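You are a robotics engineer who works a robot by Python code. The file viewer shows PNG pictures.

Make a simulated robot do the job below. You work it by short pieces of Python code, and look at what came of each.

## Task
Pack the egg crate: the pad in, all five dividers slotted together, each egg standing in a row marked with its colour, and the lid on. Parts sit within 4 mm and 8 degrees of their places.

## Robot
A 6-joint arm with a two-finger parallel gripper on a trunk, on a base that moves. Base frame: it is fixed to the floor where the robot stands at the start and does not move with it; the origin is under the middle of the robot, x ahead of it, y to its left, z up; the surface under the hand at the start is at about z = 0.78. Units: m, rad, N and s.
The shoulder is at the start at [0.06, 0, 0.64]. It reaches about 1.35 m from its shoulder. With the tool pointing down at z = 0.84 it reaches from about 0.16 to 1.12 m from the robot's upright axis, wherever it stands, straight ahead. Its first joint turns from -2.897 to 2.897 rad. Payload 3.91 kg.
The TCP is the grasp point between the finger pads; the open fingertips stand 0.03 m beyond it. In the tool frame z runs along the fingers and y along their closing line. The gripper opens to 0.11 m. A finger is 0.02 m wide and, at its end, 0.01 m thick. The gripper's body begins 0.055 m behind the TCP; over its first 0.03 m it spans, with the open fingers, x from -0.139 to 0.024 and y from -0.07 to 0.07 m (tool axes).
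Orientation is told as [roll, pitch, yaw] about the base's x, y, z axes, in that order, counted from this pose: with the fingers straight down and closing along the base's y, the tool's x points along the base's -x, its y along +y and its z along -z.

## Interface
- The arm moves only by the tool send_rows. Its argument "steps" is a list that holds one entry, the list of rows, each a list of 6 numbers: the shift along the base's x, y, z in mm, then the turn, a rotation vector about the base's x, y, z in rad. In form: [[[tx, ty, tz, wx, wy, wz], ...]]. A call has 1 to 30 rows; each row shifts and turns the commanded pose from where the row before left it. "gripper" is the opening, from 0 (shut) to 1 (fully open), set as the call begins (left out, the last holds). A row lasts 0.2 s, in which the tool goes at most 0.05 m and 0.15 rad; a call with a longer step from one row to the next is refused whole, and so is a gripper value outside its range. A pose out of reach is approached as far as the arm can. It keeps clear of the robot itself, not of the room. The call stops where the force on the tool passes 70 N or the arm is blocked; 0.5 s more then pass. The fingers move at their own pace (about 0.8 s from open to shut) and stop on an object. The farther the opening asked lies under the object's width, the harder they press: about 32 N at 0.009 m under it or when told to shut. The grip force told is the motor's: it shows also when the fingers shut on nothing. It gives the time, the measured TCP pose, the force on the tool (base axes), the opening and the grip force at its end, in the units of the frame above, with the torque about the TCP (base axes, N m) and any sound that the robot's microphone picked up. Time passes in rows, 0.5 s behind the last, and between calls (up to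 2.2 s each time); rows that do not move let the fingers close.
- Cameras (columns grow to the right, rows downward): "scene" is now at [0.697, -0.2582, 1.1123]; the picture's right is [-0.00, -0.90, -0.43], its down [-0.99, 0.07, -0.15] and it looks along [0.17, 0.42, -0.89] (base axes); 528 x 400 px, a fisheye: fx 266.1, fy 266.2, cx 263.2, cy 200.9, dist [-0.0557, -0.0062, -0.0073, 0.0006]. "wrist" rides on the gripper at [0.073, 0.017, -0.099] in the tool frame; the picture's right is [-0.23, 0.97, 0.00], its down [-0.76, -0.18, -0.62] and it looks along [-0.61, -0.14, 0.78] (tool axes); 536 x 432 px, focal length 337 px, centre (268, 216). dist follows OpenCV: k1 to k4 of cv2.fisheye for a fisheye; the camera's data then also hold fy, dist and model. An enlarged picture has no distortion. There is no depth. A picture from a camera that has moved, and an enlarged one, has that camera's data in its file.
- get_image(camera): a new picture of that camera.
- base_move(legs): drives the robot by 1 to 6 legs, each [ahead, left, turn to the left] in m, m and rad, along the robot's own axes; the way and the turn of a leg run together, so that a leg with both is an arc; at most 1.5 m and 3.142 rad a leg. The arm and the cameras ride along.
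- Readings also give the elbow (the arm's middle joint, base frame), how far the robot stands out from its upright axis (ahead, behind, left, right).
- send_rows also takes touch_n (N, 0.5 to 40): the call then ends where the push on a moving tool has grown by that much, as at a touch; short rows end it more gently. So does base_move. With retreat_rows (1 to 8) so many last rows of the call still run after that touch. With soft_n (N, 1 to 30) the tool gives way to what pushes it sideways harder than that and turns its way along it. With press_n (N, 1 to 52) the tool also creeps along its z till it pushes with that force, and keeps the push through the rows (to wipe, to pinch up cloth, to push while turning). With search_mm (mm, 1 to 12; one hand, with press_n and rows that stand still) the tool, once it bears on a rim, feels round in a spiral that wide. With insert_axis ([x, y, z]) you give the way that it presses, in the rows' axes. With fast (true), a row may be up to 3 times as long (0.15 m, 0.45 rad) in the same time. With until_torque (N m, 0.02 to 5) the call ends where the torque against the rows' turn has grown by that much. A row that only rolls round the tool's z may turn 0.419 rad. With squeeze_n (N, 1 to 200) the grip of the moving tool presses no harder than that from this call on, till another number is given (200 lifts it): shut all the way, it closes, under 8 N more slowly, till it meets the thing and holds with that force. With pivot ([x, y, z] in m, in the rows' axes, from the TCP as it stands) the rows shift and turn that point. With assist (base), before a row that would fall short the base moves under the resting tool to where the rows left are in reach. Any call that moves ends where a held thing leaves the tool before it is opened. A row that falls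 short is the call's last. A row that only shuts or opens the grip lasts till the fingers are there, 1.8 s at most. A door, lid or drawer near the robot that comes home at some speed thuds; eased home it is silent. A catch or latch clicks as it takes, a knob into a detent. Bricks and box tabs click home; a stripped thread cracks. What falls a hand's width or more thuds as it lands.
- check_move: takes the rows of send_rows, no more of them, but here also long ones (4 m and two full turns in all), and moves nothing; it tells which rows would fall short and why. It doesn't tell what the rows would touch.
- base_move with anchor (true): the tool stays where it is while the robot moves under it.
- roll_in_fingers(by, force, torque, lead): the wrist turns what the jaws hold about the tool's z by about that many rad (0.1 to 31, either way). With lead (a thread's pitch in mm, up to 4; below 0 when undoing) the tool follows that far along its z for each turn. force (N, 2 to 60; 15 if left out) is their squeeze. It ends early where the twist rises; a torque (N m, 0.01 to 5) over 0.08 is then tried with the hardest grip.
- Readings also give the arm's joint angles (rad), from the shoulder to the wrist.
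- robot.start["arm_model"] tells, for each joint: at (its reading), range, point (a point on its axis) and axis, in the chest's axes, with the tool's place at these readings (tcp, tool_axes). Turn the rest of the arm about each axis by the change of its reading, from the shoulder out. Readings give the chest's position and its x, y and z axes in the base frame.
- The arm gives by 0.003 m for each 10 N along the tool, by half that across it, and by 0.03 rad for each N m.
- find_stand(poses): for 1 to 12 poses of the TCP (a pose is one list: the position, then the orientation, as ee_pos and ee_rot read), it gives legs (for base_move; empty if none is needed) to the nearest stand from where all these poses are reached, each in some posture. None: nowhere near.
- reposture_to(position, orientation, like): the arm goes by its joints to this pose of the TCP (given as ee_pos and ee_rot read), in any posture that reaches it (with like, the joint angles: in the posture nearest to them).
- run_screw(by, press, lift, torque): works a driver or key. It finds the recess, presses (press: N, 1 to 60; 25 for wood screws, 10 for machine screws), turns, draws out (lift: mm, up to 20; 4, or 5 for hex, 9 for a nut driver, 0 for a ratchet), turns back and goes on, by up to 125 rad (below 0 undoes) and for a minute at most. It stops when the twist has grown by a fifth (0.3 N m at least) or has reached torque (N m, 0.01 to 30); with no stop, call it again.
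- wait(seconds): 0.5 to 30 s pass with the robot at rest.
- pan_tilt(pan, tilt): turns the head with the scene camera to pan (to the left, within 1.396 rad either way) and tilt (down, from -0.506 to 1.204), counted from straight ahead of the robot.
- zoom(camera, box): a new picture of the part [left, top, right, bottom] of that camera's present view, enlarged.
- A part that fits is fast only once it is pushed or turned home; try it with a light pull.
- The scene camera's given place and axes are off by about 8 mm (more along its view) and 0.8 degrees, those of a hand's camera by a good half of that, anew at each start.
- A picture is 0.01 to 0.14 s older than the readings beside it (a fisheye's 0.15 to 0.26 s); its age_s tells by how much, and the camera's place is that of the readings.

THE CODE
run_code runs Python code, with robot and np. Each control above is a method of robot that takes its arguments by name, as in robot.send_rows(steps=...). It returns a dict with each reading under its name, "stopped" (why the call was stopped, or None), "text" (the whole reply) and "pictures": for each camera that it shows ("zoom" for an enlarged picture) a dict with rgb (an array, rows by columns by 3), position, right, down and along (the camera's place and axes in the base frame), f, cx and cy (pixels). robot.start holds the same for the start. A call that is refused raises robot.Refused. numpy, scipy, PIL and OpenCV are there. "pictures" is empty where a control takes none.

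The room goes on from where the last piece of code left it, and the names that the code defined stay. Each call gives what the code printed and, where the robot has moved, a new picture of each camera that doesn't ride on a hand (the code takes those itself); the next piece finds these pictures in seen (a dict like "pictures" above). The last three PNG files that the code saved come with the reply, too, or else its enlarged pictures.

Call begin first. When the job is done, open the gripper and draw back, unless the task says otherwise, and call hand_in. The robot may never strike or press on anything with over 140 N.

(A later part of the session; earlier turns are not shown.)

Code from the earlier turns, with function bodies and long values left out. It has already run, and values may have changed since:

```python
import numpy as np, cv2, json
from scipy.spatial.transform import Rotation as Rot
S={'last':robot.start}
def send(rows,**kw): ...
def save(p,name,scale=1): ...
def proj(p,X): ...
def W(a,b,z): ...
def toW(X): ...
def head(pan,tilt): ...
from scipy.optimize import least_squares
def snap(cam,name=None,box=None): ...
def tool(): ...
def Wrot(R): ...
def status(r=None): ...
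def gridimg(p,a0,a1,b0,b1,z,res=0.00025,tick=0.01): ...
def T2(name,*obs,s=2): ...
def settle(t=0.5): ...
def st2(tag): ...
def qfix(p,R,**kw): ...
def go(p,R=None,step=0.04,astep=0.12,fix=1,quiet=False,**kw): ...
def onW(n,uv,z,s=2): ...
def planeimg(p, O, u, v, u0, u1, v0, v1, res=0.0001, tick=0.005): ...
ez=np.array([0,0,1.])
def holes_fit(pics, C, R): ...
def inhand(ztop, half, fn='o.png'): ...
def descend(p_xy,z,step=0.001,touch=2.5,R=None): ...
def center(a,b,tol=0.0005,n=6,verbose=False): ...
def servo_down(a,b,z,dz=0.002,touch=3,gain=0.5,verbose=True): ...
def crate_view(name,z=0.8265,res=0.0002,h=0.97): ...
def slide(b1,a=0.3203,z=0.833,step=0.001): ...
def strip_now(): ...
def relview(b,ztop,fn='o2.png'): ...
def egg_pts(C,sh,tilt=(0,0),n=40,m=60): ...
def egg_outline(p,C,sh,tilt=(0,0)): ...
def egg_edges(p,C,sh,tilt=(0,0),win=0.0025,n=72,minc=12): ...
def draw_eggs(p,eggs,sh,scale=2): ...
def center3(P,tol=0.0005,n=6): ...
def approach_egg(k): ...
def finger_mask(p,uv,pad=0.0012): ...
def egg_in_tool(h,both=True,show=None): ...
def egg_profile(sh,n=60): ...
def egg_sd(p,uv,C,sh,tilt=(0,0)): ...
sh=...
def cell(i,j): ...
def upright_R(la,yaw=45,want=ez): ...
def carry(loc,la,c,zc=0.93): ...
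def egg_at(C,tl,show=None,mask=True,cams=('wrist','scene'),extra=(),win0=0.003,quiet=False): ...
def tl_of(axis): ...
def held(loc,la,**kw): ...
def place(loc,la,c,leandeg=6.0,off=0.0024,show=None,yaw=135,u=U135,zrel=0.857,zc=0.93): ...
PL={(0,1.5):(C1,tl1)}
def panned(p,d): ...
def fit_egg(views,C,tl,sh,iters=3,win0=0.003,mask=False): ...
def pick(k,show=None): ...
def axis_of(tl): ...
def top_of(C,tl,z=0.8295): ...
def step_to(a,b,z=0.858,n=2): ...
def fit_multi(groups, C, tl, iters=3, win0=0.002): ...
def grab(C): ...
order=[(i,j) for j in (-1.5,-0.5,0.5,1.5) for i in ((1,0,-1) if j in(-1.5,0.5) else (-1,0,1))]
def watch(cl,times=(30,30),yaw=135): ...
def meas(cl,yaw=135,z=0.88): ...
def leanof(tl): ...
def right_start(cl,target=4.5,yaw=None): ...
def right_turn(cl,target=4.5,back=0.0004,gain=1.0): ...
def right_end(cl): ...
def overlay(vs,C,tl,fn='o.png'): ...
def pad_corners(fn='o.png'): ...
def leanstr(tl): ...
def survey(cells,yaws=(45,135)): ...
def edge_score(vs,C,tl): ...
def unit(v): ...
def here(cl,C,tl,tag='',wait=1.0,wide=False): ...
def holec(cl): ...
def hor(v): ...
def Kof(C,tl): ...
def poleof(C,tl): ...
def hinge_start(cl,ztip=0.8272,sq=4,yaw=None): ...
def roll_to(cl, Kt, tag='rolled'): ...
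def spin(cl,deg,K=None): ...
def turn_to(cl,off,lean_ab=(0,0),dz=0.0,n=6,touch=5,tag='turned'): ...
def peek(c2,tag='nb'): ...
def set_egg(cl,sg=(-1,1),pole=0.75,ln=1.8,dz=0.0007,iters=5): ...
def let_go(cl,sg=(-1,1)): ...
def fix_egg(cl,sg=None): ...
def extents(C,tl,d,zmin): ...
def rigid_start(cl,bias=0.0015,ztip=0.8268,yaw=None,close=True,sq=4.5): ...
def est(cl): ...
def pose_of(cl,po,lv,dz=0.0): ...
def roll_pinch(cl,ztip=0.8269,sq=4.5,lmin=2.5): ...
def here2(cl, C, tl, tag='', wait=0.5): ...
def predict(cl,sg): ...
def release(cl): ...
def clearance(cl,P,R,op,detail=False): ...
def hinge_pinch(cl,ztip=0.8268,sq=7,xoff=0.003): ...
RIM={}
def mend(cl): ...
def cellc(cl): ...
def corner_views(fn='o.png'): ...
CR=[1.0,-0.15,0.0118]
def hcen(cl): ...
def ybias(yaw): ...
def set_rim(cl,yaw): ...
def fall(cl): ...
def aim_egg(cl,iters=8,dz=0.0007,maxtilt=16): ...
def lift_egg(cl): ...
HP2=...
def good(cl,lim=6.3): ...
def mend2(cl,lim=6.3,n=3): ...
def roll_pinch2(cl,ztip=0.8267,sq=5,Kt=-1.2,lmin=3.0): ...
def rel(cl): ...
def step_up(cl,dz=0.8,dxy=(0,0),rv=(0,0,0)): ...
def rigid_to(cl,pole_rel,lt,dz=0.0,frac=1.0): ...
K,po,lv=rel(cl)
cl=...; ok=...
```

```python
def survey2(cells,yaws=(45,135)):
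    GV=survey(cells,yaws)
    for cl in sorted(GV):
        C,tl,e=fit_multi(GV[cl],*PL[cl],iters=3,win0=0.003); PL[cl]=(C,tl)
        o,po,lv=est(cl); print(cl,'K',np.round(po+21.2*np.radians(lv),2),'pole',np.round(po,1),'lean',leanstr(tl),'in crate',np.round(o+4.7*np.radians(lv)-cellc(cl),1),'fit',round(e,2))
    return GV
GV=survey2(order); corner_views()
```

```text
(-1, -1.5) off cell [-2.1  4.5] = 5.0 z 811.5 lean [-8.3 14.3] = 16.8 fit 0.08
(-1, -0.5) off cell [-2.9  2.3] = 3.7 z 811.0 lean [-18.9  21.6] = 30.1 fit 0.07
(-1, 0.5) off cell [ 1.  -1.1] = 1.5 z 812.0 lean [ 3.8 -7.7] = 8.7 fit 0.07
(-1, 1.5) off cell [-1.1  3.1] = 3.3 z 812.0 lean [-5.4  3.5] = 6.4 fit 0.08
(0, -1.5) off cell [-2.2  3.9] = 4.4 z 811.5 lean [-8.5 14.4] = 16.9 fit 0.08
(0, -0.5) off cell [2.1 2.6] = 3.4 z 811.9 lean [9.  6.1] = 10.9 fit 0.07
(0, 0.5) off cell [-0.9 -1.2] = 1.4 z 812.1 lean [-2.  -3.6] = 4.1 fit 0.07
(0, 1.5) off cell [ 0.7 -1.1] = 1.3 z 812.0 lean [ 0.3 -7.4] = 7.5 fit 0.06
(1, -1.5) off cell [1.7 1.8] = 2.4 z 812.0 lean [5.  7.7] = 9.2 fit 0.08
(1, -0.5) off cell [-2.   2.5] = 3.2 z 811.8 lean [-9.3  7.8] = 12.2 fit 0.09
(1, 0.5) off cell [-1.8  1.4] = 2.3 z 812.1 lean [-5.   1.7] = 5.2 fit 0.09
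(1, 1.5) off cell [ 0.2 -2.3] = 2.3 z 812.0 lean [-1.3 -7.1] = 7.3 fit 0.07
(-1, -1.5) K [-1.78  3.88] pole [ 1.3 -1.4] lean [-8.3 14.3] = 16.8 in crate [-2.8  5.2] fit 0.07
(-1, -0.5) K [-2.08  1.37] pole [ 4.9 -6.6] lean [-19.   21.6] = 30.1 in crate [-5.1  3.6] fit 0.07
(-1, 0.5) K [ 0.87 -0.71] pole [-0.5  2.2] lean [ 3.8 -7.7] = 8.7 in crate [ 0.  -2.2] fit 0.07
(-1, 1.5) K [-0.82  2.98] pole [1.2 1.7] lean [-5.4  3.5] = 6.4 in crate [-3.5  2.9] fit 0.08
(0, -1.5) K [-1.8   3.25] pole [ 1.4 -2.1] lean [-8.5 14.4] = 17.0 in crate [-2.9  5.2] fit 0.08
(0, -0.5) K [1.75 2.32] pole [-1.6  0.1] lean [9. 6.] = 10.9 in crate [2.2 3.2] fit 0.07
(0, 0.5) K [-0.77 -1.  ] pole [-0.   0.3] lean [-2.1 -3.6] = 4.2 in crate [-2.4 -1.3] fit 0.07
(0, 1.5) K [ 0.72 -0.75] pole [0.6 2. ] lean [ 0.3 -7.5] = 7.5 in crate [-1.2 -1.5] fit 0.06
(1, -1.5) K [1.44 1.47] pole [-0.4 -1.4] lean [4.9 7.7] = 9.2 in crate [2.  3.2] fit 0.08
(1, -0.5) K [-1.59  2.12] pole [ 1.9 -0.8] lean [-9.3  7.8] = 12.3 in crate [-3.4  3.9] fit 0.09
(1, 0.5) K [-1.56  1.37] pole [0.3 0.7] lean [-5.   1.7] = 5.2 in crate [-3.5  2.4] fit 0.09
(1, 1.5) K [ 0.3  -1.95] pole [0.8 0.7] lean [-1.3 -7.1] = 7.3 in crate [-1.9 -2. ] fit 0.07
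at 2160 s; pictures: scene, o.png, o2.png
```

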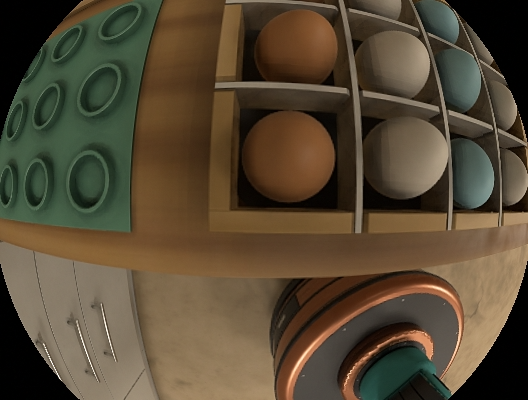

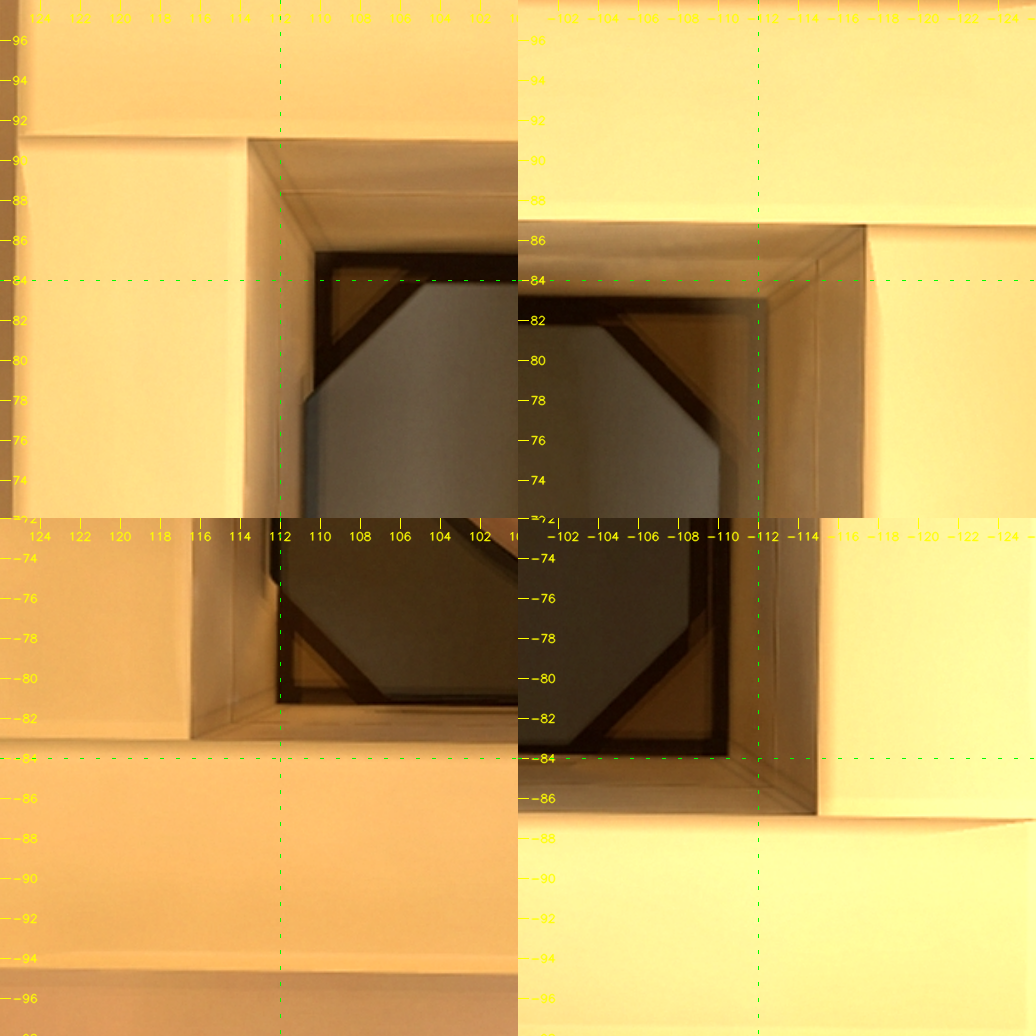

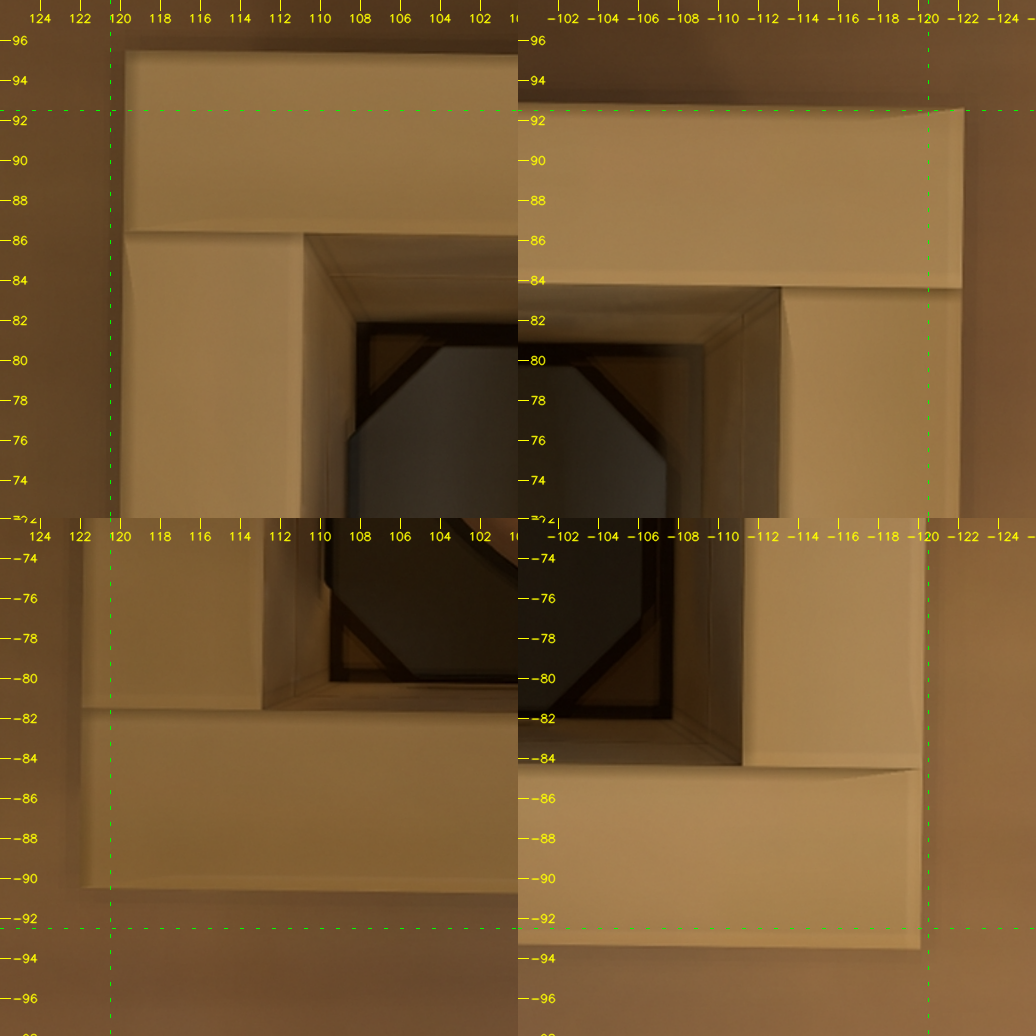

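```python
def release(cl,op=0.365):
    C,tl=PL[cl]
    send([[0]*6]*4,gripper=op); tp,Rt=tool(); up=unit(ez-Rt[:,2])
    send([list(up*2)+[0,0,0]]*2+[list(up*5)+[0,0,0]]*5,touch_n=3)
    C=C.copy(); C[2]=0.812
    PL[cl]=here(cl,C,tl,'free',wait=1.0,wide=True)
    save(np.zeros((8,8,3),np.uint8),'o.png')
def lowest(P,R,op=0.040):
    return min((P+R@np.array([sx*0.01,sy*(op/2+0.010),0.030]))[2] for sx in(-1,1) for sy in(-1,1))
def plan_rigid(cl,Kt,lt):
    d,c_=RIM[cl]; C,tl=PL[cl]; C1,tl1=pose_of(cl,c_+Kt-21.2*np.radians(lt),lt); C1[2]=C[2]+max(0,0.0008*(np.hypot(*est(cl)[2])-np.hypot(*lt))/15)
    rv=np.cross(axis_of(tl),axis_of(tl1)); Q=Rot.from_rotvec(rv).as_matrix(); tp,Rt=tool(); return C1+Q@(tp-C),Q@Rt,rv,C1,tl1
def rigid_cycle(cl,Kt=-0.6,first=True):
    if first: roll_pinch2(cl,Kt=Kt)
    for k in range(7):
        K,po,lv=rel(cl); u=lv/np.hypot(*lv)
        if tool()[0][2]>0.8601 or np.hypot(*lv)<7 or S['r']['grip_width']<0.0295: break
        e=-0.3*u-K; e=e*min(1,0.6/max(np.hypot(*e),1e-6))*(np.hypot(*e)>0.7)
        step_up(cl,0.9,e)
    d=RIM[cl][0]
    for k in range(7):
        K,po,lv=rel(cl); ln=np.hypot(*lv); u=lv/ln
        if S['r']['grip_width']<0.027: print('   grip too high'); return False
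        if 1.8<ln<3.8 and u@d>0.75 and np.hypot(*po)<0.9 and np.hypot(*K)<2.0 and po@u>0.1: return True
        dl=2.8*d-lv; n_=np.hypot(*dl); ok=False
        for st in ([n_] if n_<4.5 else [])+[s_ for s_ in (4,3,2,1) if s_<n_]:
            lt=lv+dl/n_*st; lnt=np.hypot(*lt); Kt_=lt/lnt*(1.6 if lnt<4 else 0.5)
            P,R,rv,C1,tl1=plan_rigid(cl,Kt_,lt)
            if lowest(P,R)>0.8267: ok=True; break
        if not ok: print('   no room to turn further'); return True
        tp,_=tool(); send([list((P-tp)*1000/4)+list(rv/4)]*4+[[0]*6]*2); status()
        PL[cl]=here2(cl,C1,tl1,'rigid',0.5); K,po,l2=rel(cl); print('      K',np.round(K,2),'pole',np.round(po,2))
        if np.hypot(*(l2-lt))>3.5 or abs(S['r']['contact_force'][2])>4: print('   did not follow'); return False
    return True
head(0,0.54)
cl=(-1,-0.5); ok=rigid_cycle(cl); print(ok); overlay(S['vs'],*PL[cl])
```

```text
before (-1, -0.5) off [-2.4  3. ] pole [ 5.6 -6. ] z 810.7 lean [-19.4  21.6] = 30.5 fit 0.08 score 9.3
   rest K [-1.6   2.03] centre [0.12 1.94] r 1.72 aim dir [-0.67  0.74]
   aim lean [-15.7  17.5] = 24.2 yaw 41.9 open 48.3 clear 7.8 shift 0.0
W [-60.  -23.9 856.8] ypr [41.72 -0.51  0.03] F [-0.5  0.1 -0.1] T [ 0.01  0.01 -0.02] w 0.0494 ff 0.1 stop None 
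W [-59.7 -23.6 857. ] ypr [41.71 -0.31  0.06] F [-0.1 -0.4  0.6] T [ 0.02 -0.   -0.01] w 0.0355 ff 6.1 stop None 
   clamped (-1, -0.5) off [-0.8  1.3] pole [ 6.  -6.8] z 812.1 lean [-16.3  19.5] = 26.3 fit 0.07 score 7.9
W [-59.7 -23.6 857. ] ypr [41.71 -0.31  0.06] F [0.7 0.6 0.4] T [-0.   -0.04  0.02] w 0.0355 ff 5.8 stop None 
   step (-1, -0.5) off [-0.7  1.3] pole [ 6.1 -6.8] z 811.2 lean [-16.5  19.6] = 26.5 fit 0.07 score 8.5 in tool [ 0.1 -4.3 45.8] w 0.0355
      K [-0.37 -1.46] pole [ 5.72 -8.7 ]
W [-59.5 -22.6 857.1] ypr [41.7  -0.29  0.01] F [-0.1 -0.7  1.2] T [-0.02 -0.01  0.01] w 0.0355 ff 6.4 stop None 
   step (-1, -0.5) off [-0.7  2. ] pole [ 5.8 -6.3] z 811.3 lean [-15.8  20.2] = 26.6 fit 0.07 score 8.4 in tool [ 0.3 -4.4 45.9] w 0.0355
      K [-0.41 -0.78] pole [ 5.42 -8.26]
W [-58.7 -22.6 858.6] ypr [41.72 -0.29  0.08] F [ 0.5 -0.1  1.8] T [ 0.04 -0.    0.  ] w 0.0348 ff 3.3 stop None 
   step (-1, -0.5) off [-0.2  2.3] pole [ 5.3 -5.4] z 811.5 lean [-13.4  18.7] = 23.6 fit 0.08 score 8.6 in tool [ 0.4 -3.9 47.1] w 0.0348
      K [ 0.03 -0.43] pole [ 4.98 -7.33]
W [-58.6 -22.7 858.6] ypr [41.71 -0.31  0.08] F [-0.1  0.1  0.6] T [-0.01 -0.03 -0.01] w 0.0348 ff 3.8 stop None 
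   step (-1, -0.5) off [-0.2  2.3] pole [ 5.4 -5.4] z 811.5 lean [-13.4  18.6] = 23.6 fit 0.08 score 8.5 in tool [ 0.4 -3.9 47.1] w 0.0348
      K [ 0.06 -0.42] pole [ 5.02 -7.3 ]
W [-59.  -23.3 861.9] ypr [41.69 -0.31 -0.17] F [ 0.9 -0.3  4.9] T [-0.02 -0.07  0.01] w 0.0295 ff 4.7 stop None 
   step (-1, -0.5) off [2.2 2.9] pole [ 6.4 -4.4] z 811.8 lean [-10.3  17.7] = 20.9 fit 0.08 score 8.4 in tool [-2.4 -4.6 50. ] w 0.0294
      K [2.26 0.22] pole [ 6.06 -6.32]
W [-58.9 -25.5 862.6] ypr [41.71 -1.47  3.93] F [ 0.7 -0.4  5. ] T [-0.08 -0.12 -0.03] w 0.0289 ff 3.2 stop None 
   rigid (-1, -0.5) off [1.3 3.1] pole [ 6. -4.] z 811.8 lean [-11.4  17.2] = 21.1 fit 0.09 score 8.0 in tool [-2.4 -6.  50.7] w 0.0289
      K [1.47 0.44] pole [ 5.68 -5.92]
   did not follow
False
at 2185 s; pictures: scene, o.png
```

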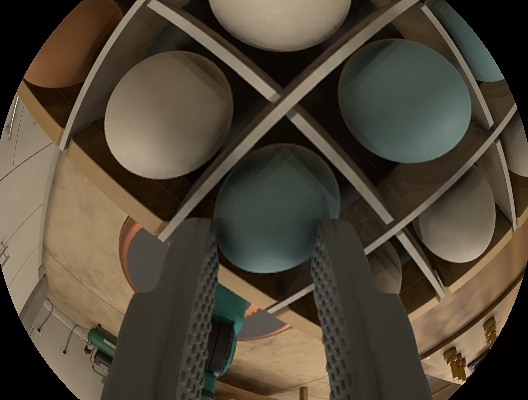

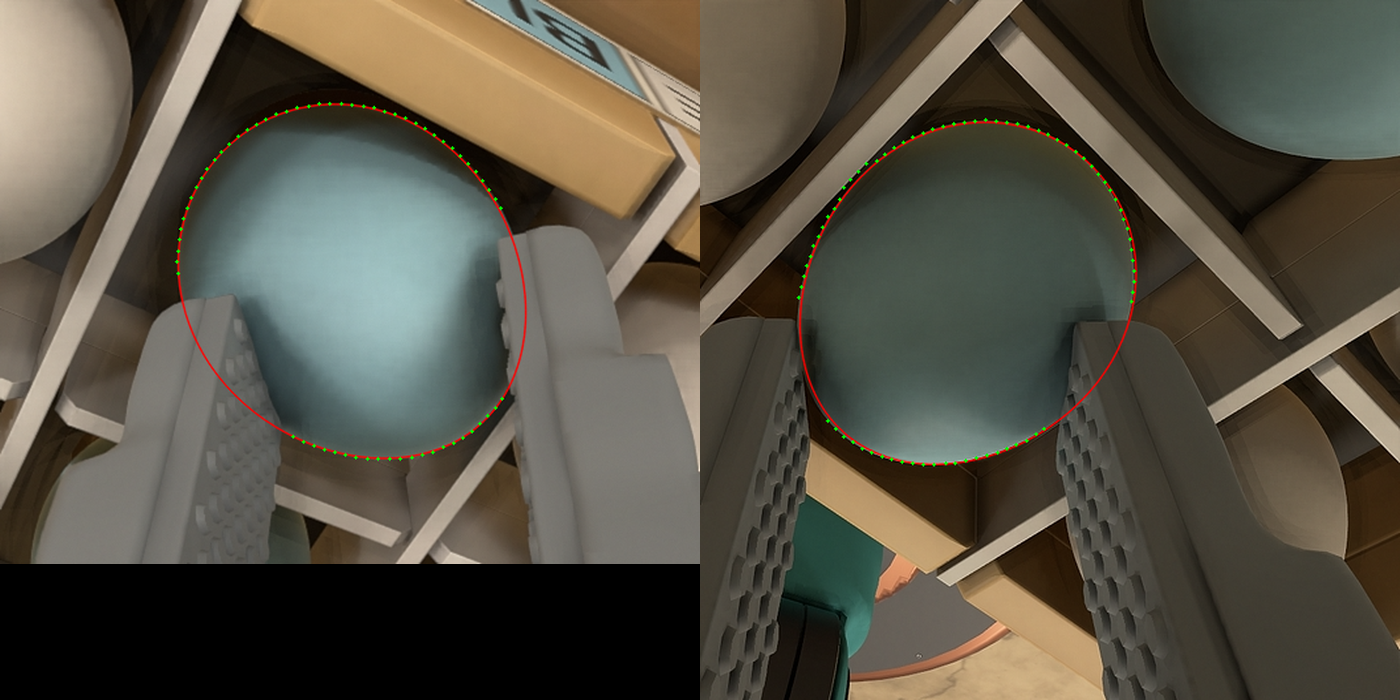

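```python
def wall_gap(cl,P,R,op):
    pts=np.array([[sx*0.0095,sy*(op/2+t_*(0.0095+h*0.15)),0.030-h] for sx in(-1,1) for sy in(-1,1) for t_ in (0,1) for h in np.arange(0,0.016,0.001)])
    Q=P+pts@R.T; q=np.array([toW(x) for x in Q])*1000; c_=cellc(cl)+56*np.array(cl); m=q[:,2]<826.7
    if not m.any(): return 9
    da=q[m,0]-c_[0]; db=q[m,1]-c_[1]
    g=np.minimum.reduce([(28 if cl[0]==1 else 26.5)-da,(28 if cl[0]==-1 else 26.5)+da,(28 if cl[1]==1.5 else 26.5)-db,(28 if cl[1]==-1.5 else 26.5)+db])
    return np.maximum(g,q[m,2]-826.7).min()
def rigid_turn(cl,maxdeg=14):
    d=RIM[cl][0]; done=0
    for k in range(7):
        K,po,lv=rel(cl); ln=np.hypot(*lv); u=lv/ln
        if S['r']['grip_width']<0.029: print('   grip too high'); return False
        if 1.8<ln<3.8 and u@d>0.75 and np.hypot(*po)<0.9 and np.hypot(*K)<2.0 and po@u>0.1: return True
        dl=2.8*d-lv; n_=np.hypot(*dl); ok=False
        for st in ([n_] if n_<5.5 else [])+[s_ for s_ in (5,4,3,2) if s_<n_]:
            if done+st>maxdeg+0.1 and st>1.5: continue
            lt=lv+dl/n_*st; lnt=np.hypot(*lt); Kt_=lt/lnt*(1.6 if lnt<4 else 0.6)
            P,R,rv,C1,tl1=plan_rigid(cl,Kt_,lt); g=wall_gap(cl,P,R,S['r']['grip_width']+0.0045)
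            if g>0: ok=True; break
        if not ok: print('   no room to turn further'); return True
        tp,_=tool(); send([list((P-tp)*1000/4)+list(rv/4)]*4+[[0]*6]*2); status(); done+=st
        PL[cl]=here2(cl,C1,tl1,'rigid',0.5); K,po,l2=rel(cl); print('      K',np.round(K,2),'pole',np.round(po,2),'gap',round(g,1))
        if np.hypot(*(l2-lt))>3.8 or abs(S['r']['contact_force'][2])>4.5: print('   did not follow'); return False
    return True
send([[0]*6]*4,gripper=0.32); release(cl,0.40)
roll_pinch2(cl,Kt=-0.3); ok=rigid_turn(cl); print(ok); overlay(S['vs'],*PL[cl])
```

```text
free (-1, -0.5) off [0.1 3.6] pole [ 9.1 -2.8] z 813.8 lean [-21.9  15.7] = 28.0 fit 0.27 score 6.6
   before (-1, -0.5) off [-1.   4.4] pole [ 4.7 -2. ] z 814.2 lean [-13.9  15.4] = 21.3 fit 0.2 score 6.9
   rest K [-0.44  3.73] centre [0.12 1.94] r 1.87 aim dir [-0.67  0.74]
   aim lean [-10.1  11.3] = 15.4 yaw 42.0 open 48.3 clear 6.1 shift 0.0
W [-57.4 -23.8 856.9] ypr [41.98 -0.25 -0.11] F [-0.3  0.7  1. ] T [-0.01 -0.    0.02] w 0.0482 ff 0.1 stop None 
W [-57.1 -23.7 857. ] ypr [41.98 -0.05 -0.07] F [-0.2  0.3  1.1] T [-0.01 -0.    0.01] w 0.0352 ff 6.4 stop None 
   clamped (-1, -0.5) off [-1.3  2.9] pole [ 4.9 -3.5] z 812.2 lean [-15.   15.5] = 22.1 fit 0.16 score 5.8
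W [-54.1 -26.3 857.5] ypr [41.98  0.04  4.18] F [ 0.1 -0.6  2. ] T [-0.07 -0.04  0.01] w 0.0351 ff 6.1 stop None 
   rigid (-1, -0.5) off [-0.7  2.9] pole [1.9 3.2] z 810.6 lean [-6.4 -0.6] = 6.5 fit 0.31 score 6.1 in tool [ 1.  -0.8 46.8] w 0.0351
      K [-0.61  1.19] pole [1.77 1.41] gap 0.1
   did not follow
False
at 2206 s; pictures: scene, o.png
```

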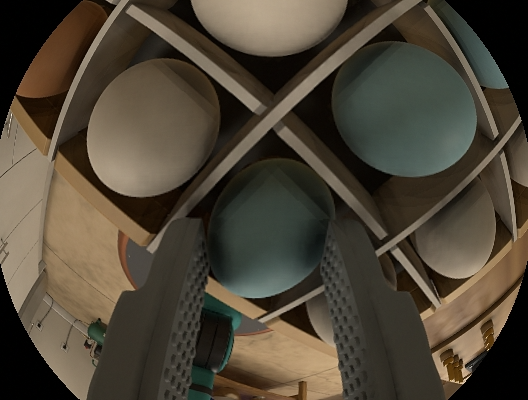

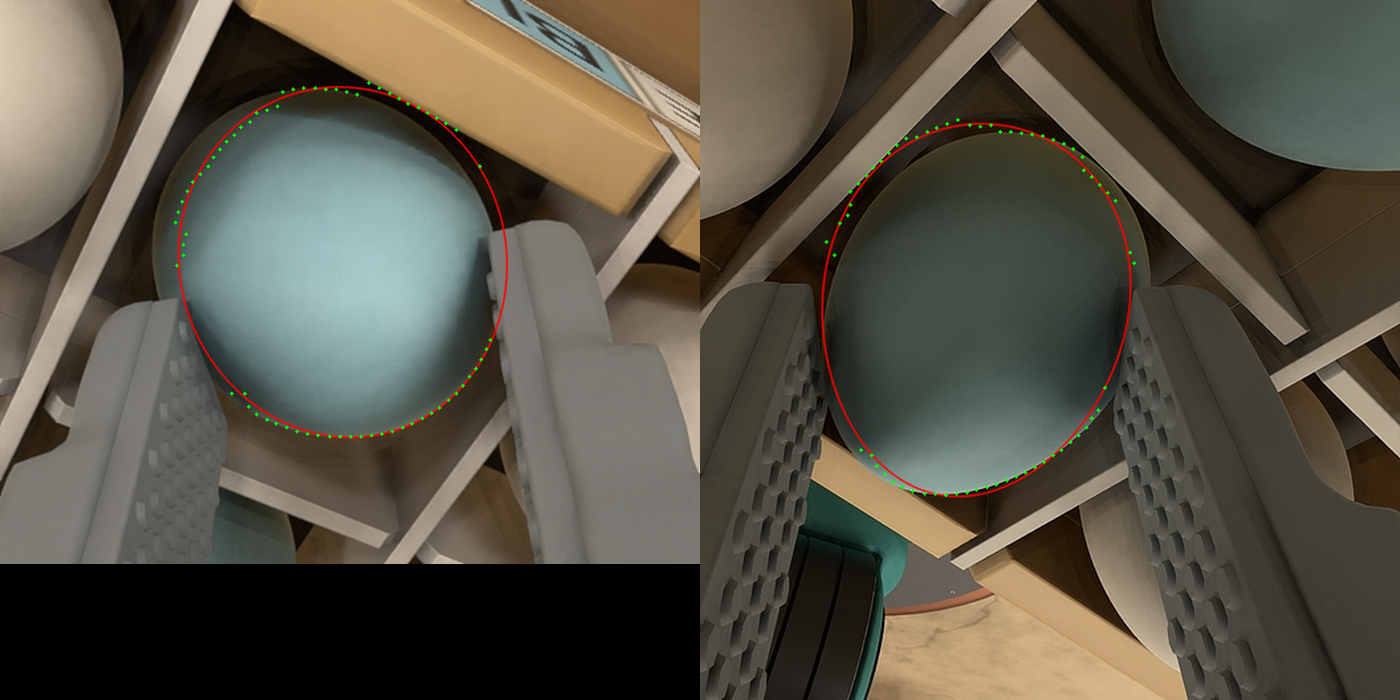

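```python
def zfloor(tl): return 0.7884-(egg_pts(np.zeros(3),sh,tl,60,24)[:,2]).min()
def fit_free(vs,C,tl):
    C_=C.copy(); tl_=np.array(tl); d=0.0
    for it in range(4):
        E=[finger_mask(v,egg_edges(panned(v,d),C_,sh,tl_,win=0.002 if it<2 else 0.001,n=100,minc=6)) for v in vs]
        def rs(x): return np.concatenate([egg_sd(panned(v,x[5]*5),e,C_+x[:3],sh,x[3:5]*30)*1000 for v,e in zip(vs,E) if len(e)]+[[x[5]*200]])
        f=least_squares(rs,np.r_[0,0,0,tl_/30,d/5],x_scale=0.001,loss='cauchy',f_scale=0.2)
        C_=C_+f.x[:3]; tl_=f.x[3:5]*30; d=f.x[5]*5
    return edge_score(vs,C_,tl_),C_,tl_,np.median(abs(f.fun))
def refit(cl,vs=None,span=16,tag='refit'):
    vs=vs or S['vs']; lv0=est(cl)[2]; cand=[]; hc=hcen(cl)
    for la_ in np.arange(-span,span+1,4.):
        for lb_ in np.arange(-span,span+1,4.):
            lv=lv0+[la_,lb_]
            if np.hypot(*lv)>38: continue
            _,tl=pose_of(cl,np.zeros(2),lv); z=zfloor(tl)
            for oa in np.arange(-3,3.1,1.5):
                for ob in np.arange(-3,3.1,1.5):
                    if np.hypot(oa,ob)>3.5: continue
                    C=W(0.056*cl[0]+(hc[0]+oa)/1000,0.056*cl[1]+(hc[1]+ob)/1000,z); cand.append((edge_score(vs,C,tl),C,tl))
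    cand.sort(key=lambda t_:-t_[0]); res=[fit_free(vs,c_[1],c_[2]) for c_ in cand[:8]]
    sc,C,tl,e=max(res,key=lambda t_:t_[0]-5*t_[3]); PL[cl]=(C,tl); o,po,lv=est(cl)
    print('  ',tag,cl,'off',np.round(o,1),'pole',np.round(po,1),'z',round(C[2]*1000,1),'lean',leanstr(tl),'fit',round(e,2),'score',round(sc,1)); S['fit']=e
    return C,tl
import time; t_=time.time()
PL[cl]=pose_of(cl,np.array([6,-6.]),np.array([-15,18.]))
refit(cl); print(time.time()-t_, rel(cl)); overlay(S['vs'],*PL[cl])
```

```text
refit (-1, -0.5) off [0.6 0.2] pole [ 6.8 -5. ] z 811.5 lean [-14.9  12.3] = 19.7 fit 0.08 score 8.8
4.189950466156006 (array([ 1.1186, -2.172 ]), array([ 6.6188, -6.7409]), array([-14.8648,  12.3482]))
at 2206 s; pictures: o.png
```

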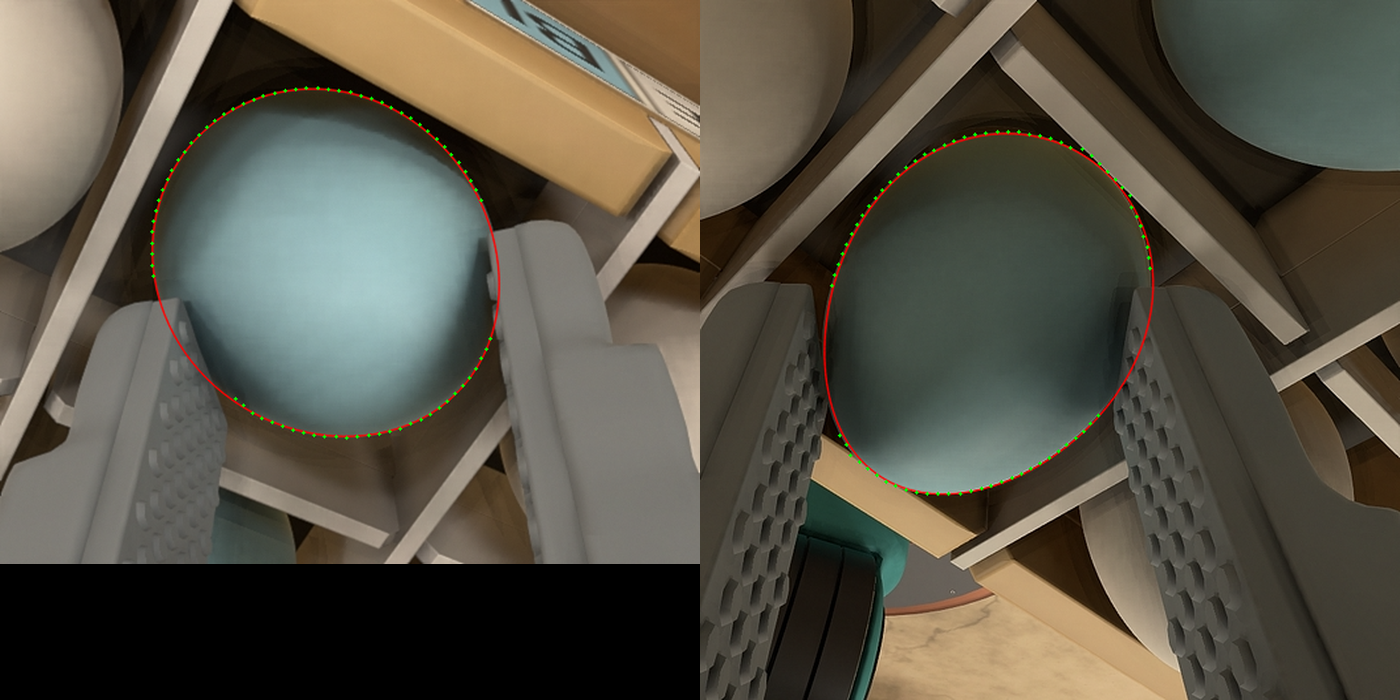

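```python
_here,_here2=here,here2
def fitq(vs,C,tl):
    sc,C2,tl2,e=fit_free(vs,C,tl); return e,sc
def here(cl,C,tl,tag='',wait=1.0,wide=False):
    C,tl=_here(cl,C,tl,tag,wait,wide); e,sc=fitq(S['vs'],C,tl)
    if e>0.125 or (sc<8.2 and S['r']['finger_force']<1): PL[cl]=(C,tl); C,tl=refit(cl)
    return C,tl
def here2(cl,C,tl,tag='',wait=0.5):
    C,tl=_here2(cl,C,tl,tag,wait); e,sc=fitq(S['vs'],C,tl)
    if e>0.14: PL[cl]=(C,tl); C,tl=refit(cl)
    return C,tl
ok=rigid_turn(cl,10); print(ok); overlay(S['vs'],*PL[cl])
```

```text
W [-53.1 -26.4 857.6] ypr [42.07  0.67  9.55] F [ 1.7 -1.7  3.5] T [-0.09 -0.07 -0.03] w 0.0346 ff 5.0 stop None 
   rigid (-1, -0.5) off [-1.2  3.3] pole [3.5 0.2] z 811.5 lean [-11.3   7.4] = 13.7 fit 0.1 score 8.8 in tool [ 1.4 -3.7 46.1] w 0.0346
      K [-0.9   1.19] pole [ 3.29 -1.55] gap 0.1
   no room to turn further
True
at 2207 s; pictures: scene, o.png
```

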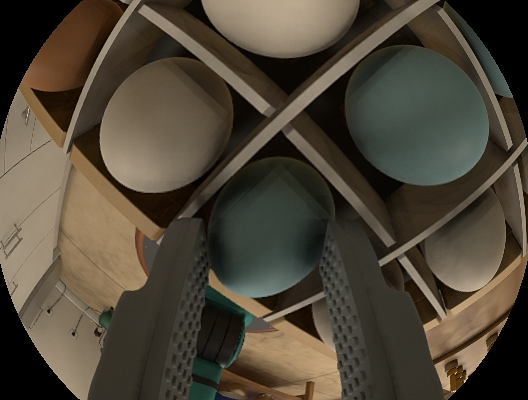

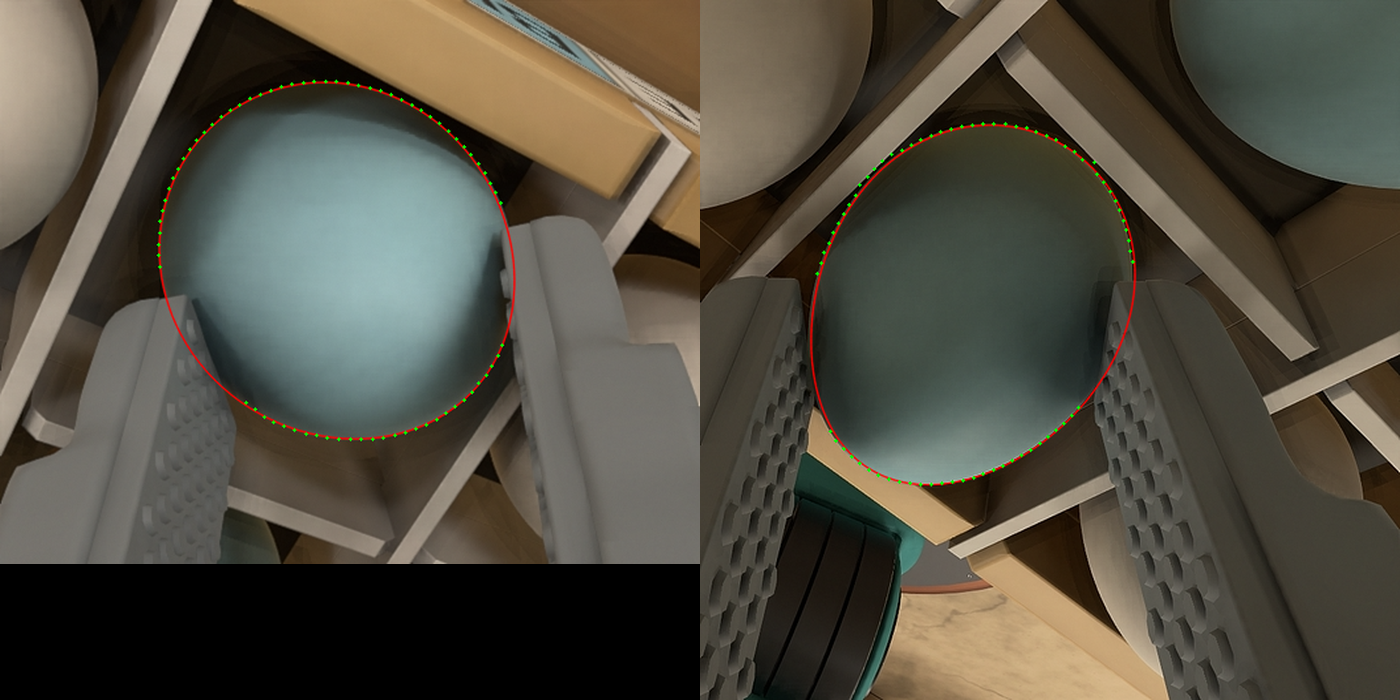

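```python
step_up(cl,1.3,(0.9,-0.9))
K,po,lv=rel(cl)
if tool()[0][2]<0.8585 and np.hypot(*K)<1.8: step_up(cl,0.7,(0.3,-0.3))
overlay(S['vs'],*PL[cl])
```

```text
W [-52.2 -26.3 857.8] ypr [42.04  0.73  9.76] F [-0.2  0.4  1.5] T [ 0.01  0.06 -0.01] w 0.0345 ff 4.8 stop None 
   step (-1, -0.5) off [-0.9  3.2] pole [3.4 0.2] z 811.7 lean [-10.2   7.2] = 12.6 fit 0.09 score 8.6 in tool [ 1.5 -3.5 46.3] w 0.0345
      K [-0.58  1.07] pole [ 3.2  -1.61]
W [-52.  -28.1 859.6] ypr [42.02  0.71  9.66] F [-0.6 -0.2  2.5] T [-0.04  0.    0.02] w 0.0312 ff 6.0 stop None 
   step (-1, -0.5) off [0.7 3.3] pole [2.8 0.9] z 811.9 lean [-5.1  5.8] = 7.7 fit 0.06 score 8.4 in tool [-0.3 -3.4 47.8] w 0.0311
      K [0.72 1.22] pole [ 2.59 -0.93]
at 2211 s; pictures: scene, o.png
```

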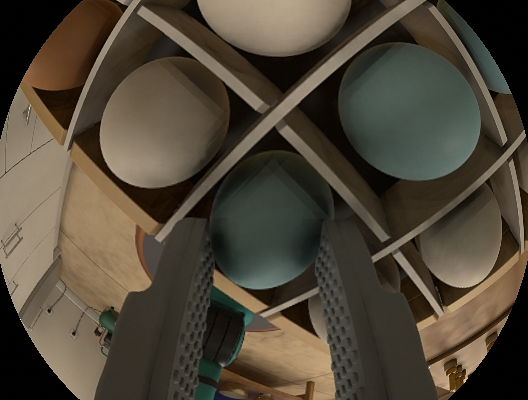

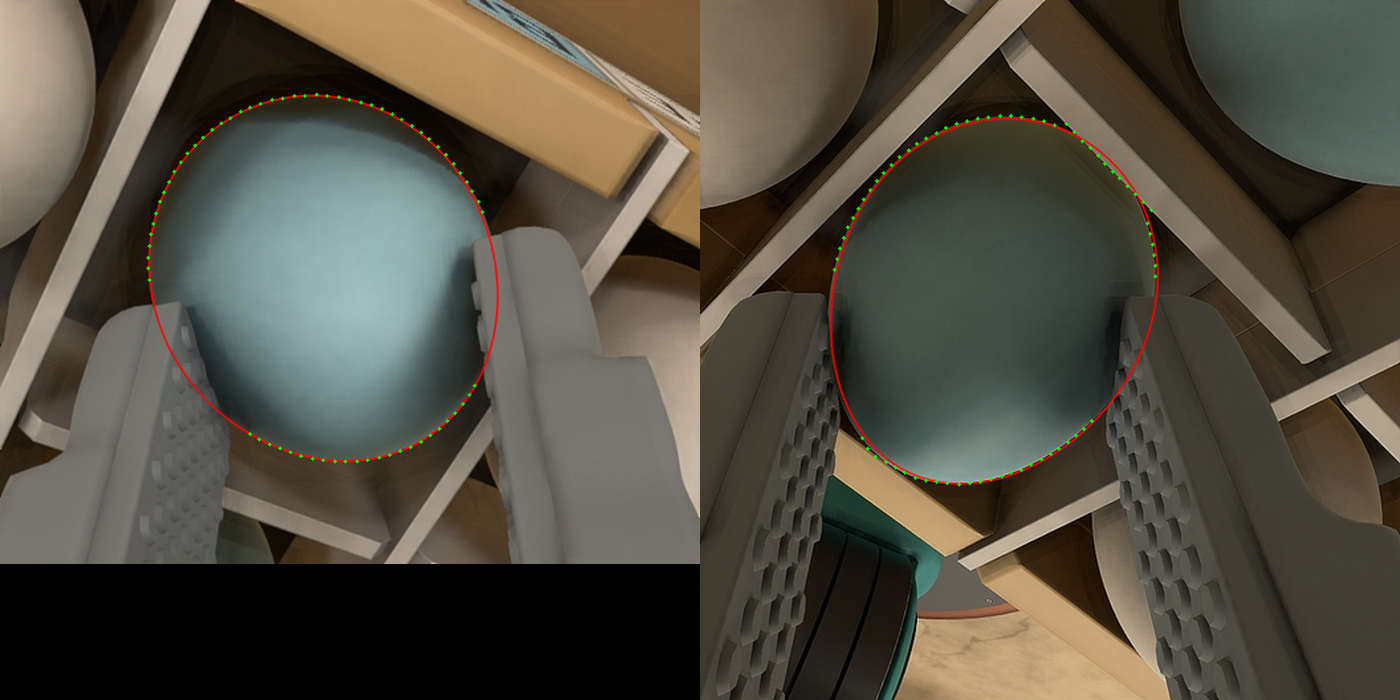

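```python
send([[0]*6]*4,gripper=0.32); release(cl,0.365)
def crate_fit(show=False):
    p=crate_view('cvx',0.8265); g=cv2.GaussianBlur(p['rgb'].astype(np.float32),(0,0),0.8)
    x=np.array(CR,float)
    for it in range(2):
        rows=[]; rhs=[]
        for ax_,sg,half,ts in ((0,1,93,[-100,-85,-70,-40,-28,-15,15,28,40,70,85,100]),(0,-1,93,[-100,-85,-70,-40,-28,-15,15,28,40,70,85,100]),(1,1,121,[-75,-60,-45,-12,0,12,45,60,75]),(1,-1,121,[-75,-60,-45,-12,0,12,45,60,75])):
            for t in ts:
                s=np.arange(-3.5,3.51,0.1); prof=0
                for dt in (-2,-1,0,1,2):
                    a,b=((sg*(half+s)),np.full_like(s,t+dt)) if ax_==0 else (np.full_like(s,t+dt),sg*(half+s))
                    P=np.array([W((aa+x[0]+x[2]*bb)/1000,(bb+x[1]-x[2]*aa)/1000,0.8265) for aa,bb in zip(a,b)]); uv=proj(p,P).astype(np.float32)
                    prof=prof+cv2.remap(g,uv[None,:,0],uv[None,:,1],cv2.INTER_LINEAR)[0]
                gr=-np.gradient(prof[:,1]); k=gr.argmax()
                if gr[k]<1.0: continue
                rows.append([sg,0,sg*t,1] if ax_==0 else [0,sg,-sg*t,1]); rhs.append(s[k])
        A=np.array(rows,float); y=np.array(rhs); f=least_squares(lambda q:A@q-y,np.zeros(4),loss='cauchy',f_scale=0.2,x_scale=[1,1,0.01,1])
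        x+=f.x[:3]
    print('crate',np.round(x,4),'size',round(f.x[3],2),'n',len(y),'res',round(np.median(abs(f.fun)),2))
    if not show: save(np.zeros((8,8,3),np.uint8),'o.png')
    return x
x=crate_fit(True)
```

```text
free (-1, -0.5) off [-2.5  3.1] pole [3.3 0.7] z 812.0 lean [-14.1   5.8] = 15.4 fit 0.06 score 9.9
crate [ 1.0016 -0.1121  0.0117] size 0.13 n 42 res 0.08
at 2220 s; pictures: scene, o.png
```

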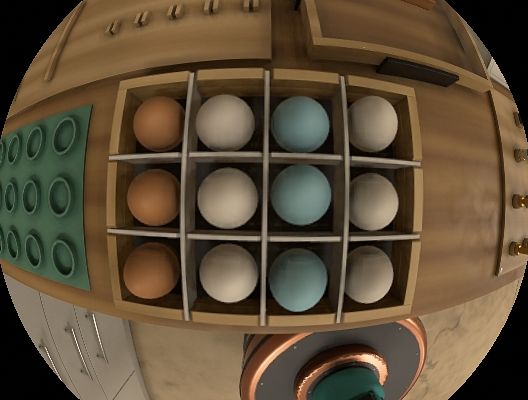

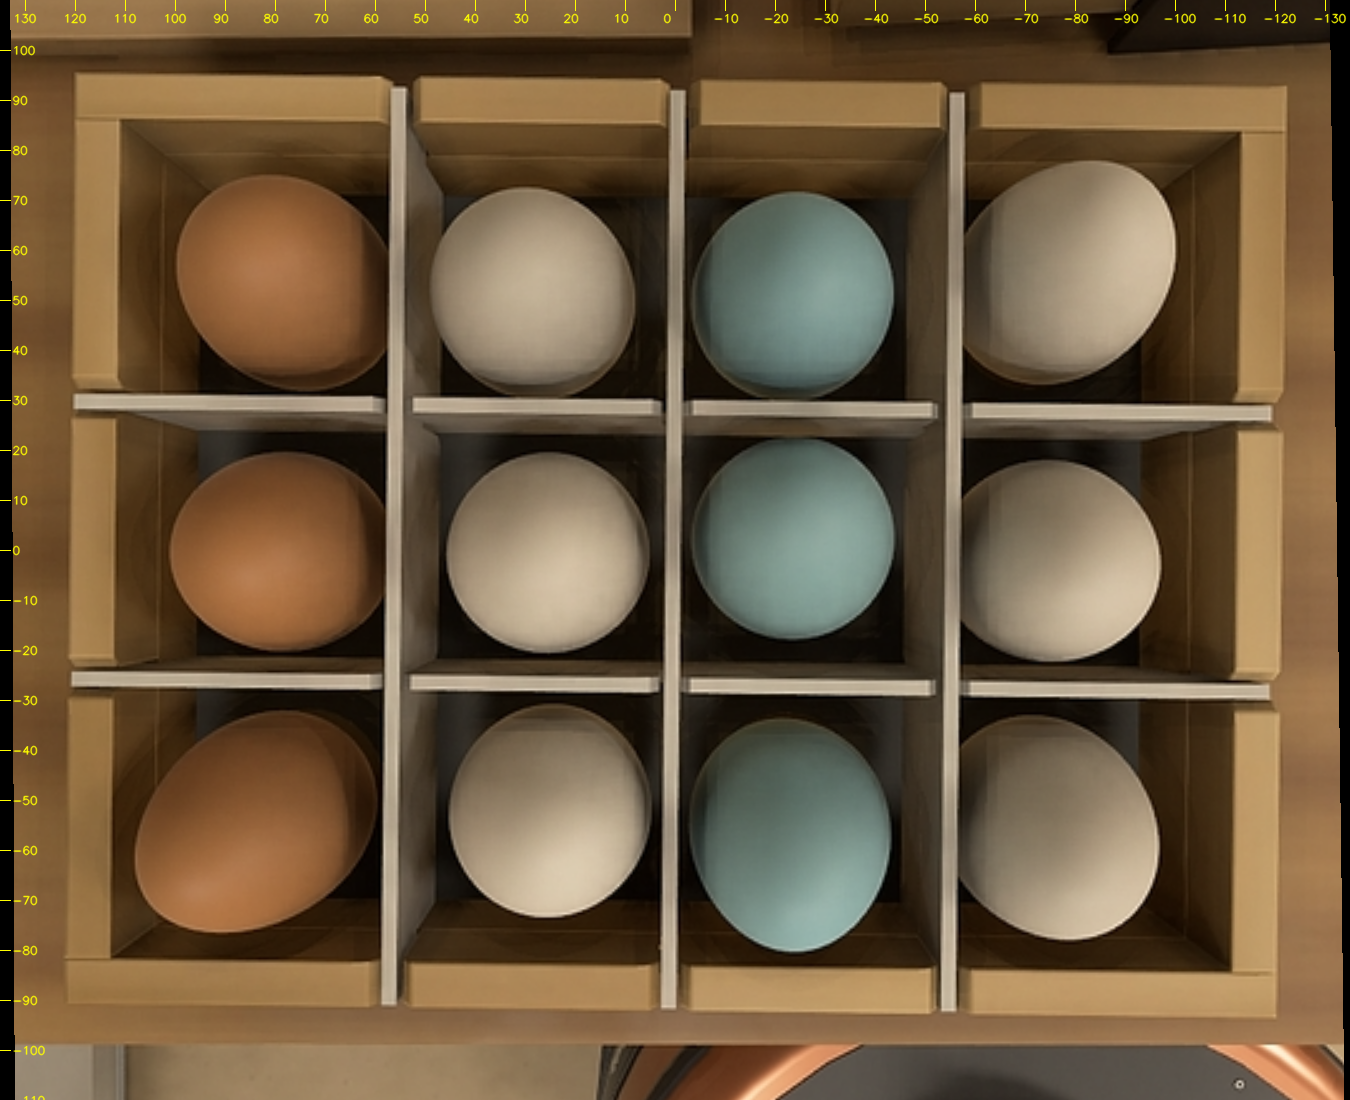

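```python
exec(HP2); head(0,0.54)
for cl in [(-1,-1.5),(0,-1.5)]:
    ok=mend2(cl,n=2)
    if not ok: break
print(cl,ok)
```

```text
===== (-1, -1.5)
   before (-1, -1.5) off [-2.3  4. ] pole [ 1.1 -1.6] z 811.5 lean [-8.  13.7] = 16.1 fit 0.07 score 8.9
   rest K [-1.9   3.45] centre [-0.95  1.66] r 2.02 aim dir [-0.51  0.86]
   yaw 120.4 open 40.8 clear 8.7
W [-60.8 -76.7 856.6] ypr [120.29   0.21  -0.05] F [-0.7 -0.9 -0.3] T [-0.   -0.02  0.04] w 0.0402 ff 0.0 stop None 
W [-61.3 -76.5 856.6] ypr [120.29   0.2    0.06] F [ 0.4 -0.6  0.3] T [-0.01 -0.   -0.01] w 0.0337 ff 7.2 stop None 
   clamped (-1, -1.5) off [-3.   3.2] pole [ 0.3 -1.9] z 812.0 lean [-8.  12.2] = 14.7 fit 0.08 score 8.5
W [-60.9 -77.1 858.5] ypr [120.29   0.19   0.05] F [0.3 0.6 0. ] T [-0.01 -0.    0.01] w 0.0337 ff 7.3 stop None 
   lifted (-1, -1.5) off [-2.5  2.7] pole [ 0.9 -2. ] z 813.7 lean [-8.3 11.4] = 14.2 fit 0.09 score 8.0 in tool [ 4.7  0.1 44.9] w 0.0337
   moved (-1, -1.5) off [-1.9  3.9] pole [-1.3  2.9] z 814.2 lean [-1.5  2.6] = 3.0 fit 0.11 score 8.6 in tool [ 4.7  0.1 45. ] w 0.0337
   moved (-1, -1.5) off [-1.7  3.2] pole [-0.9  2.6] z 812.7 lean [-1.8  1.4] = 2.3 fit 0.1 score 8.5 in tool [ 4.5 -0.1 45.1] w 0.0337
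   ok, expect 3.9 margin 0.51 pole off 1.02
   free (-1, -1.5) off [-1.8  2.9] pole [-1.   1.8] z 812.1 lean [-1.9  2.6] = 3.2 fit 0.07 score 9.4
===== (0, -1.5)
   before (0, -1.5) off [-2.3  3.7] pole [ 1.1 -2.1] z 811.5 lean [-8.3 13.9] = 16.4 fit 0.06 score 8.8
   rest K [-1.93  3.08] centre [-0.95  1.13] r 2.18 aim dir [-0.51  0.86]
   yaw 120.8 open 40.8 clear 3.0
W [ -5.  -76.1 856.5] ypr [120.57  -0.01  -0.23] F [ 0.7 -0.1 -0.1] T [-0.03 -0.    0.04] w 0.0405 ff 0.1 stop None 
W [ -5.  -76.9 856.5] ypr [120.58  -0.05  -0.13] F [-0.1  1.3 -0.5] T [ 0.03 -0.01  0.02] w 0.0335 ff 6.7 stop None 
   clamped (0, -1.5) off [-2.7  3.1] pole [ 0.9 -2.3] z 812.0 lean [-8.7 12.8] = 15.7 fit 0.09 score 8.5
W [ -4.7 -77.3 859.2] ypr [120.58  -0.05  -0.14] F [-0.2  0.5 -0.3] T [-0.    0.03  0.01] w 0.0335 ff 7.0 stop None 
   lifted (0, -1.5) off [-2.3  2.8] pole [ 1.3 -2.6] z 814.4 lean [-8.9 12.9] = 15.9 fit 0.1 score 8.2 in tool [ 4.7  0.2 44.8] w 0.0335
   moved (0, -1.5) off [-2.8  2.6] pole [-2.   1.9] z 814.2 lean [-1.9  1.7] = 2.6 fit 0.08 score 8.7 in tool [ 4.4 -0.  45. ] w 0.0335
   moved (0, -1.5) off [-2.3  2.2] pole [-1.5  1.4] z 813.1 lean [-1.9  1.9] = 2.7 fit 0.1 score 8.4 in tool [ 4.4 -0.  45. ] w 0.0335
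   ok, expect 4.2 margin 0.54 pole off 0.66
   free (0, -1.5) off [ 0.7 -1.7] pole [-1.8  2.3] z 812.0 lean [ 6.1 -9.7] = 11.5 fit 0.08 score 9.0
===== (0, -1.5)
   before (0, -1.5) off [ 0.5 -1.8] pole [-2.1  2.3] z 812.0 lean [ 6.4 -9.8] = 11.8 fit 0.07 score 9.0
   rest K [ 0.25 -1.33] centre [-0.96  1.11] r 2.73 aim dir [ 0.34 -0.94]
   yaw 123.4 open 41.3 clear 5.5
W [  2.4 -89.4 856.4] ypr [123.34   0.1   -0.03] F [ 0.1  0.1 -0.6] T [-0.03 -0.03 -0.01] w 0.0418 ff 0.0 stop None 
W [  2.5 -89.2 856.4] ypr [123.35   0.06  -0.05] F [0.7 0.3 0.5] T [-0.05 -0.01  0.01] w 0.0335 ff 5.1 stop None 
   clamped (0, -1.5) off [ 0.2 -1.1] pole [-2.4  3. ] z 812.0 lean [ 6.4 -9.9] = 11.8 fit 0.09 score 8.4
W [  2.9 -89.1 857.3] ypr [123.35   0.01   0.05] F [ 0.4  0.1 -1.1] T [-0.02 -0.01  0.  ] w 0.0325 ff 8.7 stop None 
   pinch rides up
not lifted
   free (0, -1.5) off [ 1.1 -1.1] pole [-1.6  3.6] z 812.0 lean [  6.5 -11.2] = 13.0 fit 0.07 score 8.8
(0, -1.5) False
at 2290 s; pictures: scene, o.png
```

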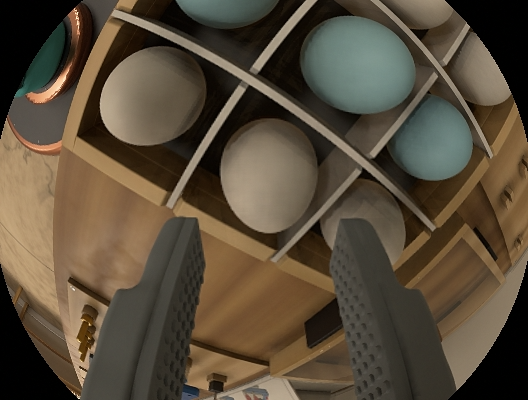

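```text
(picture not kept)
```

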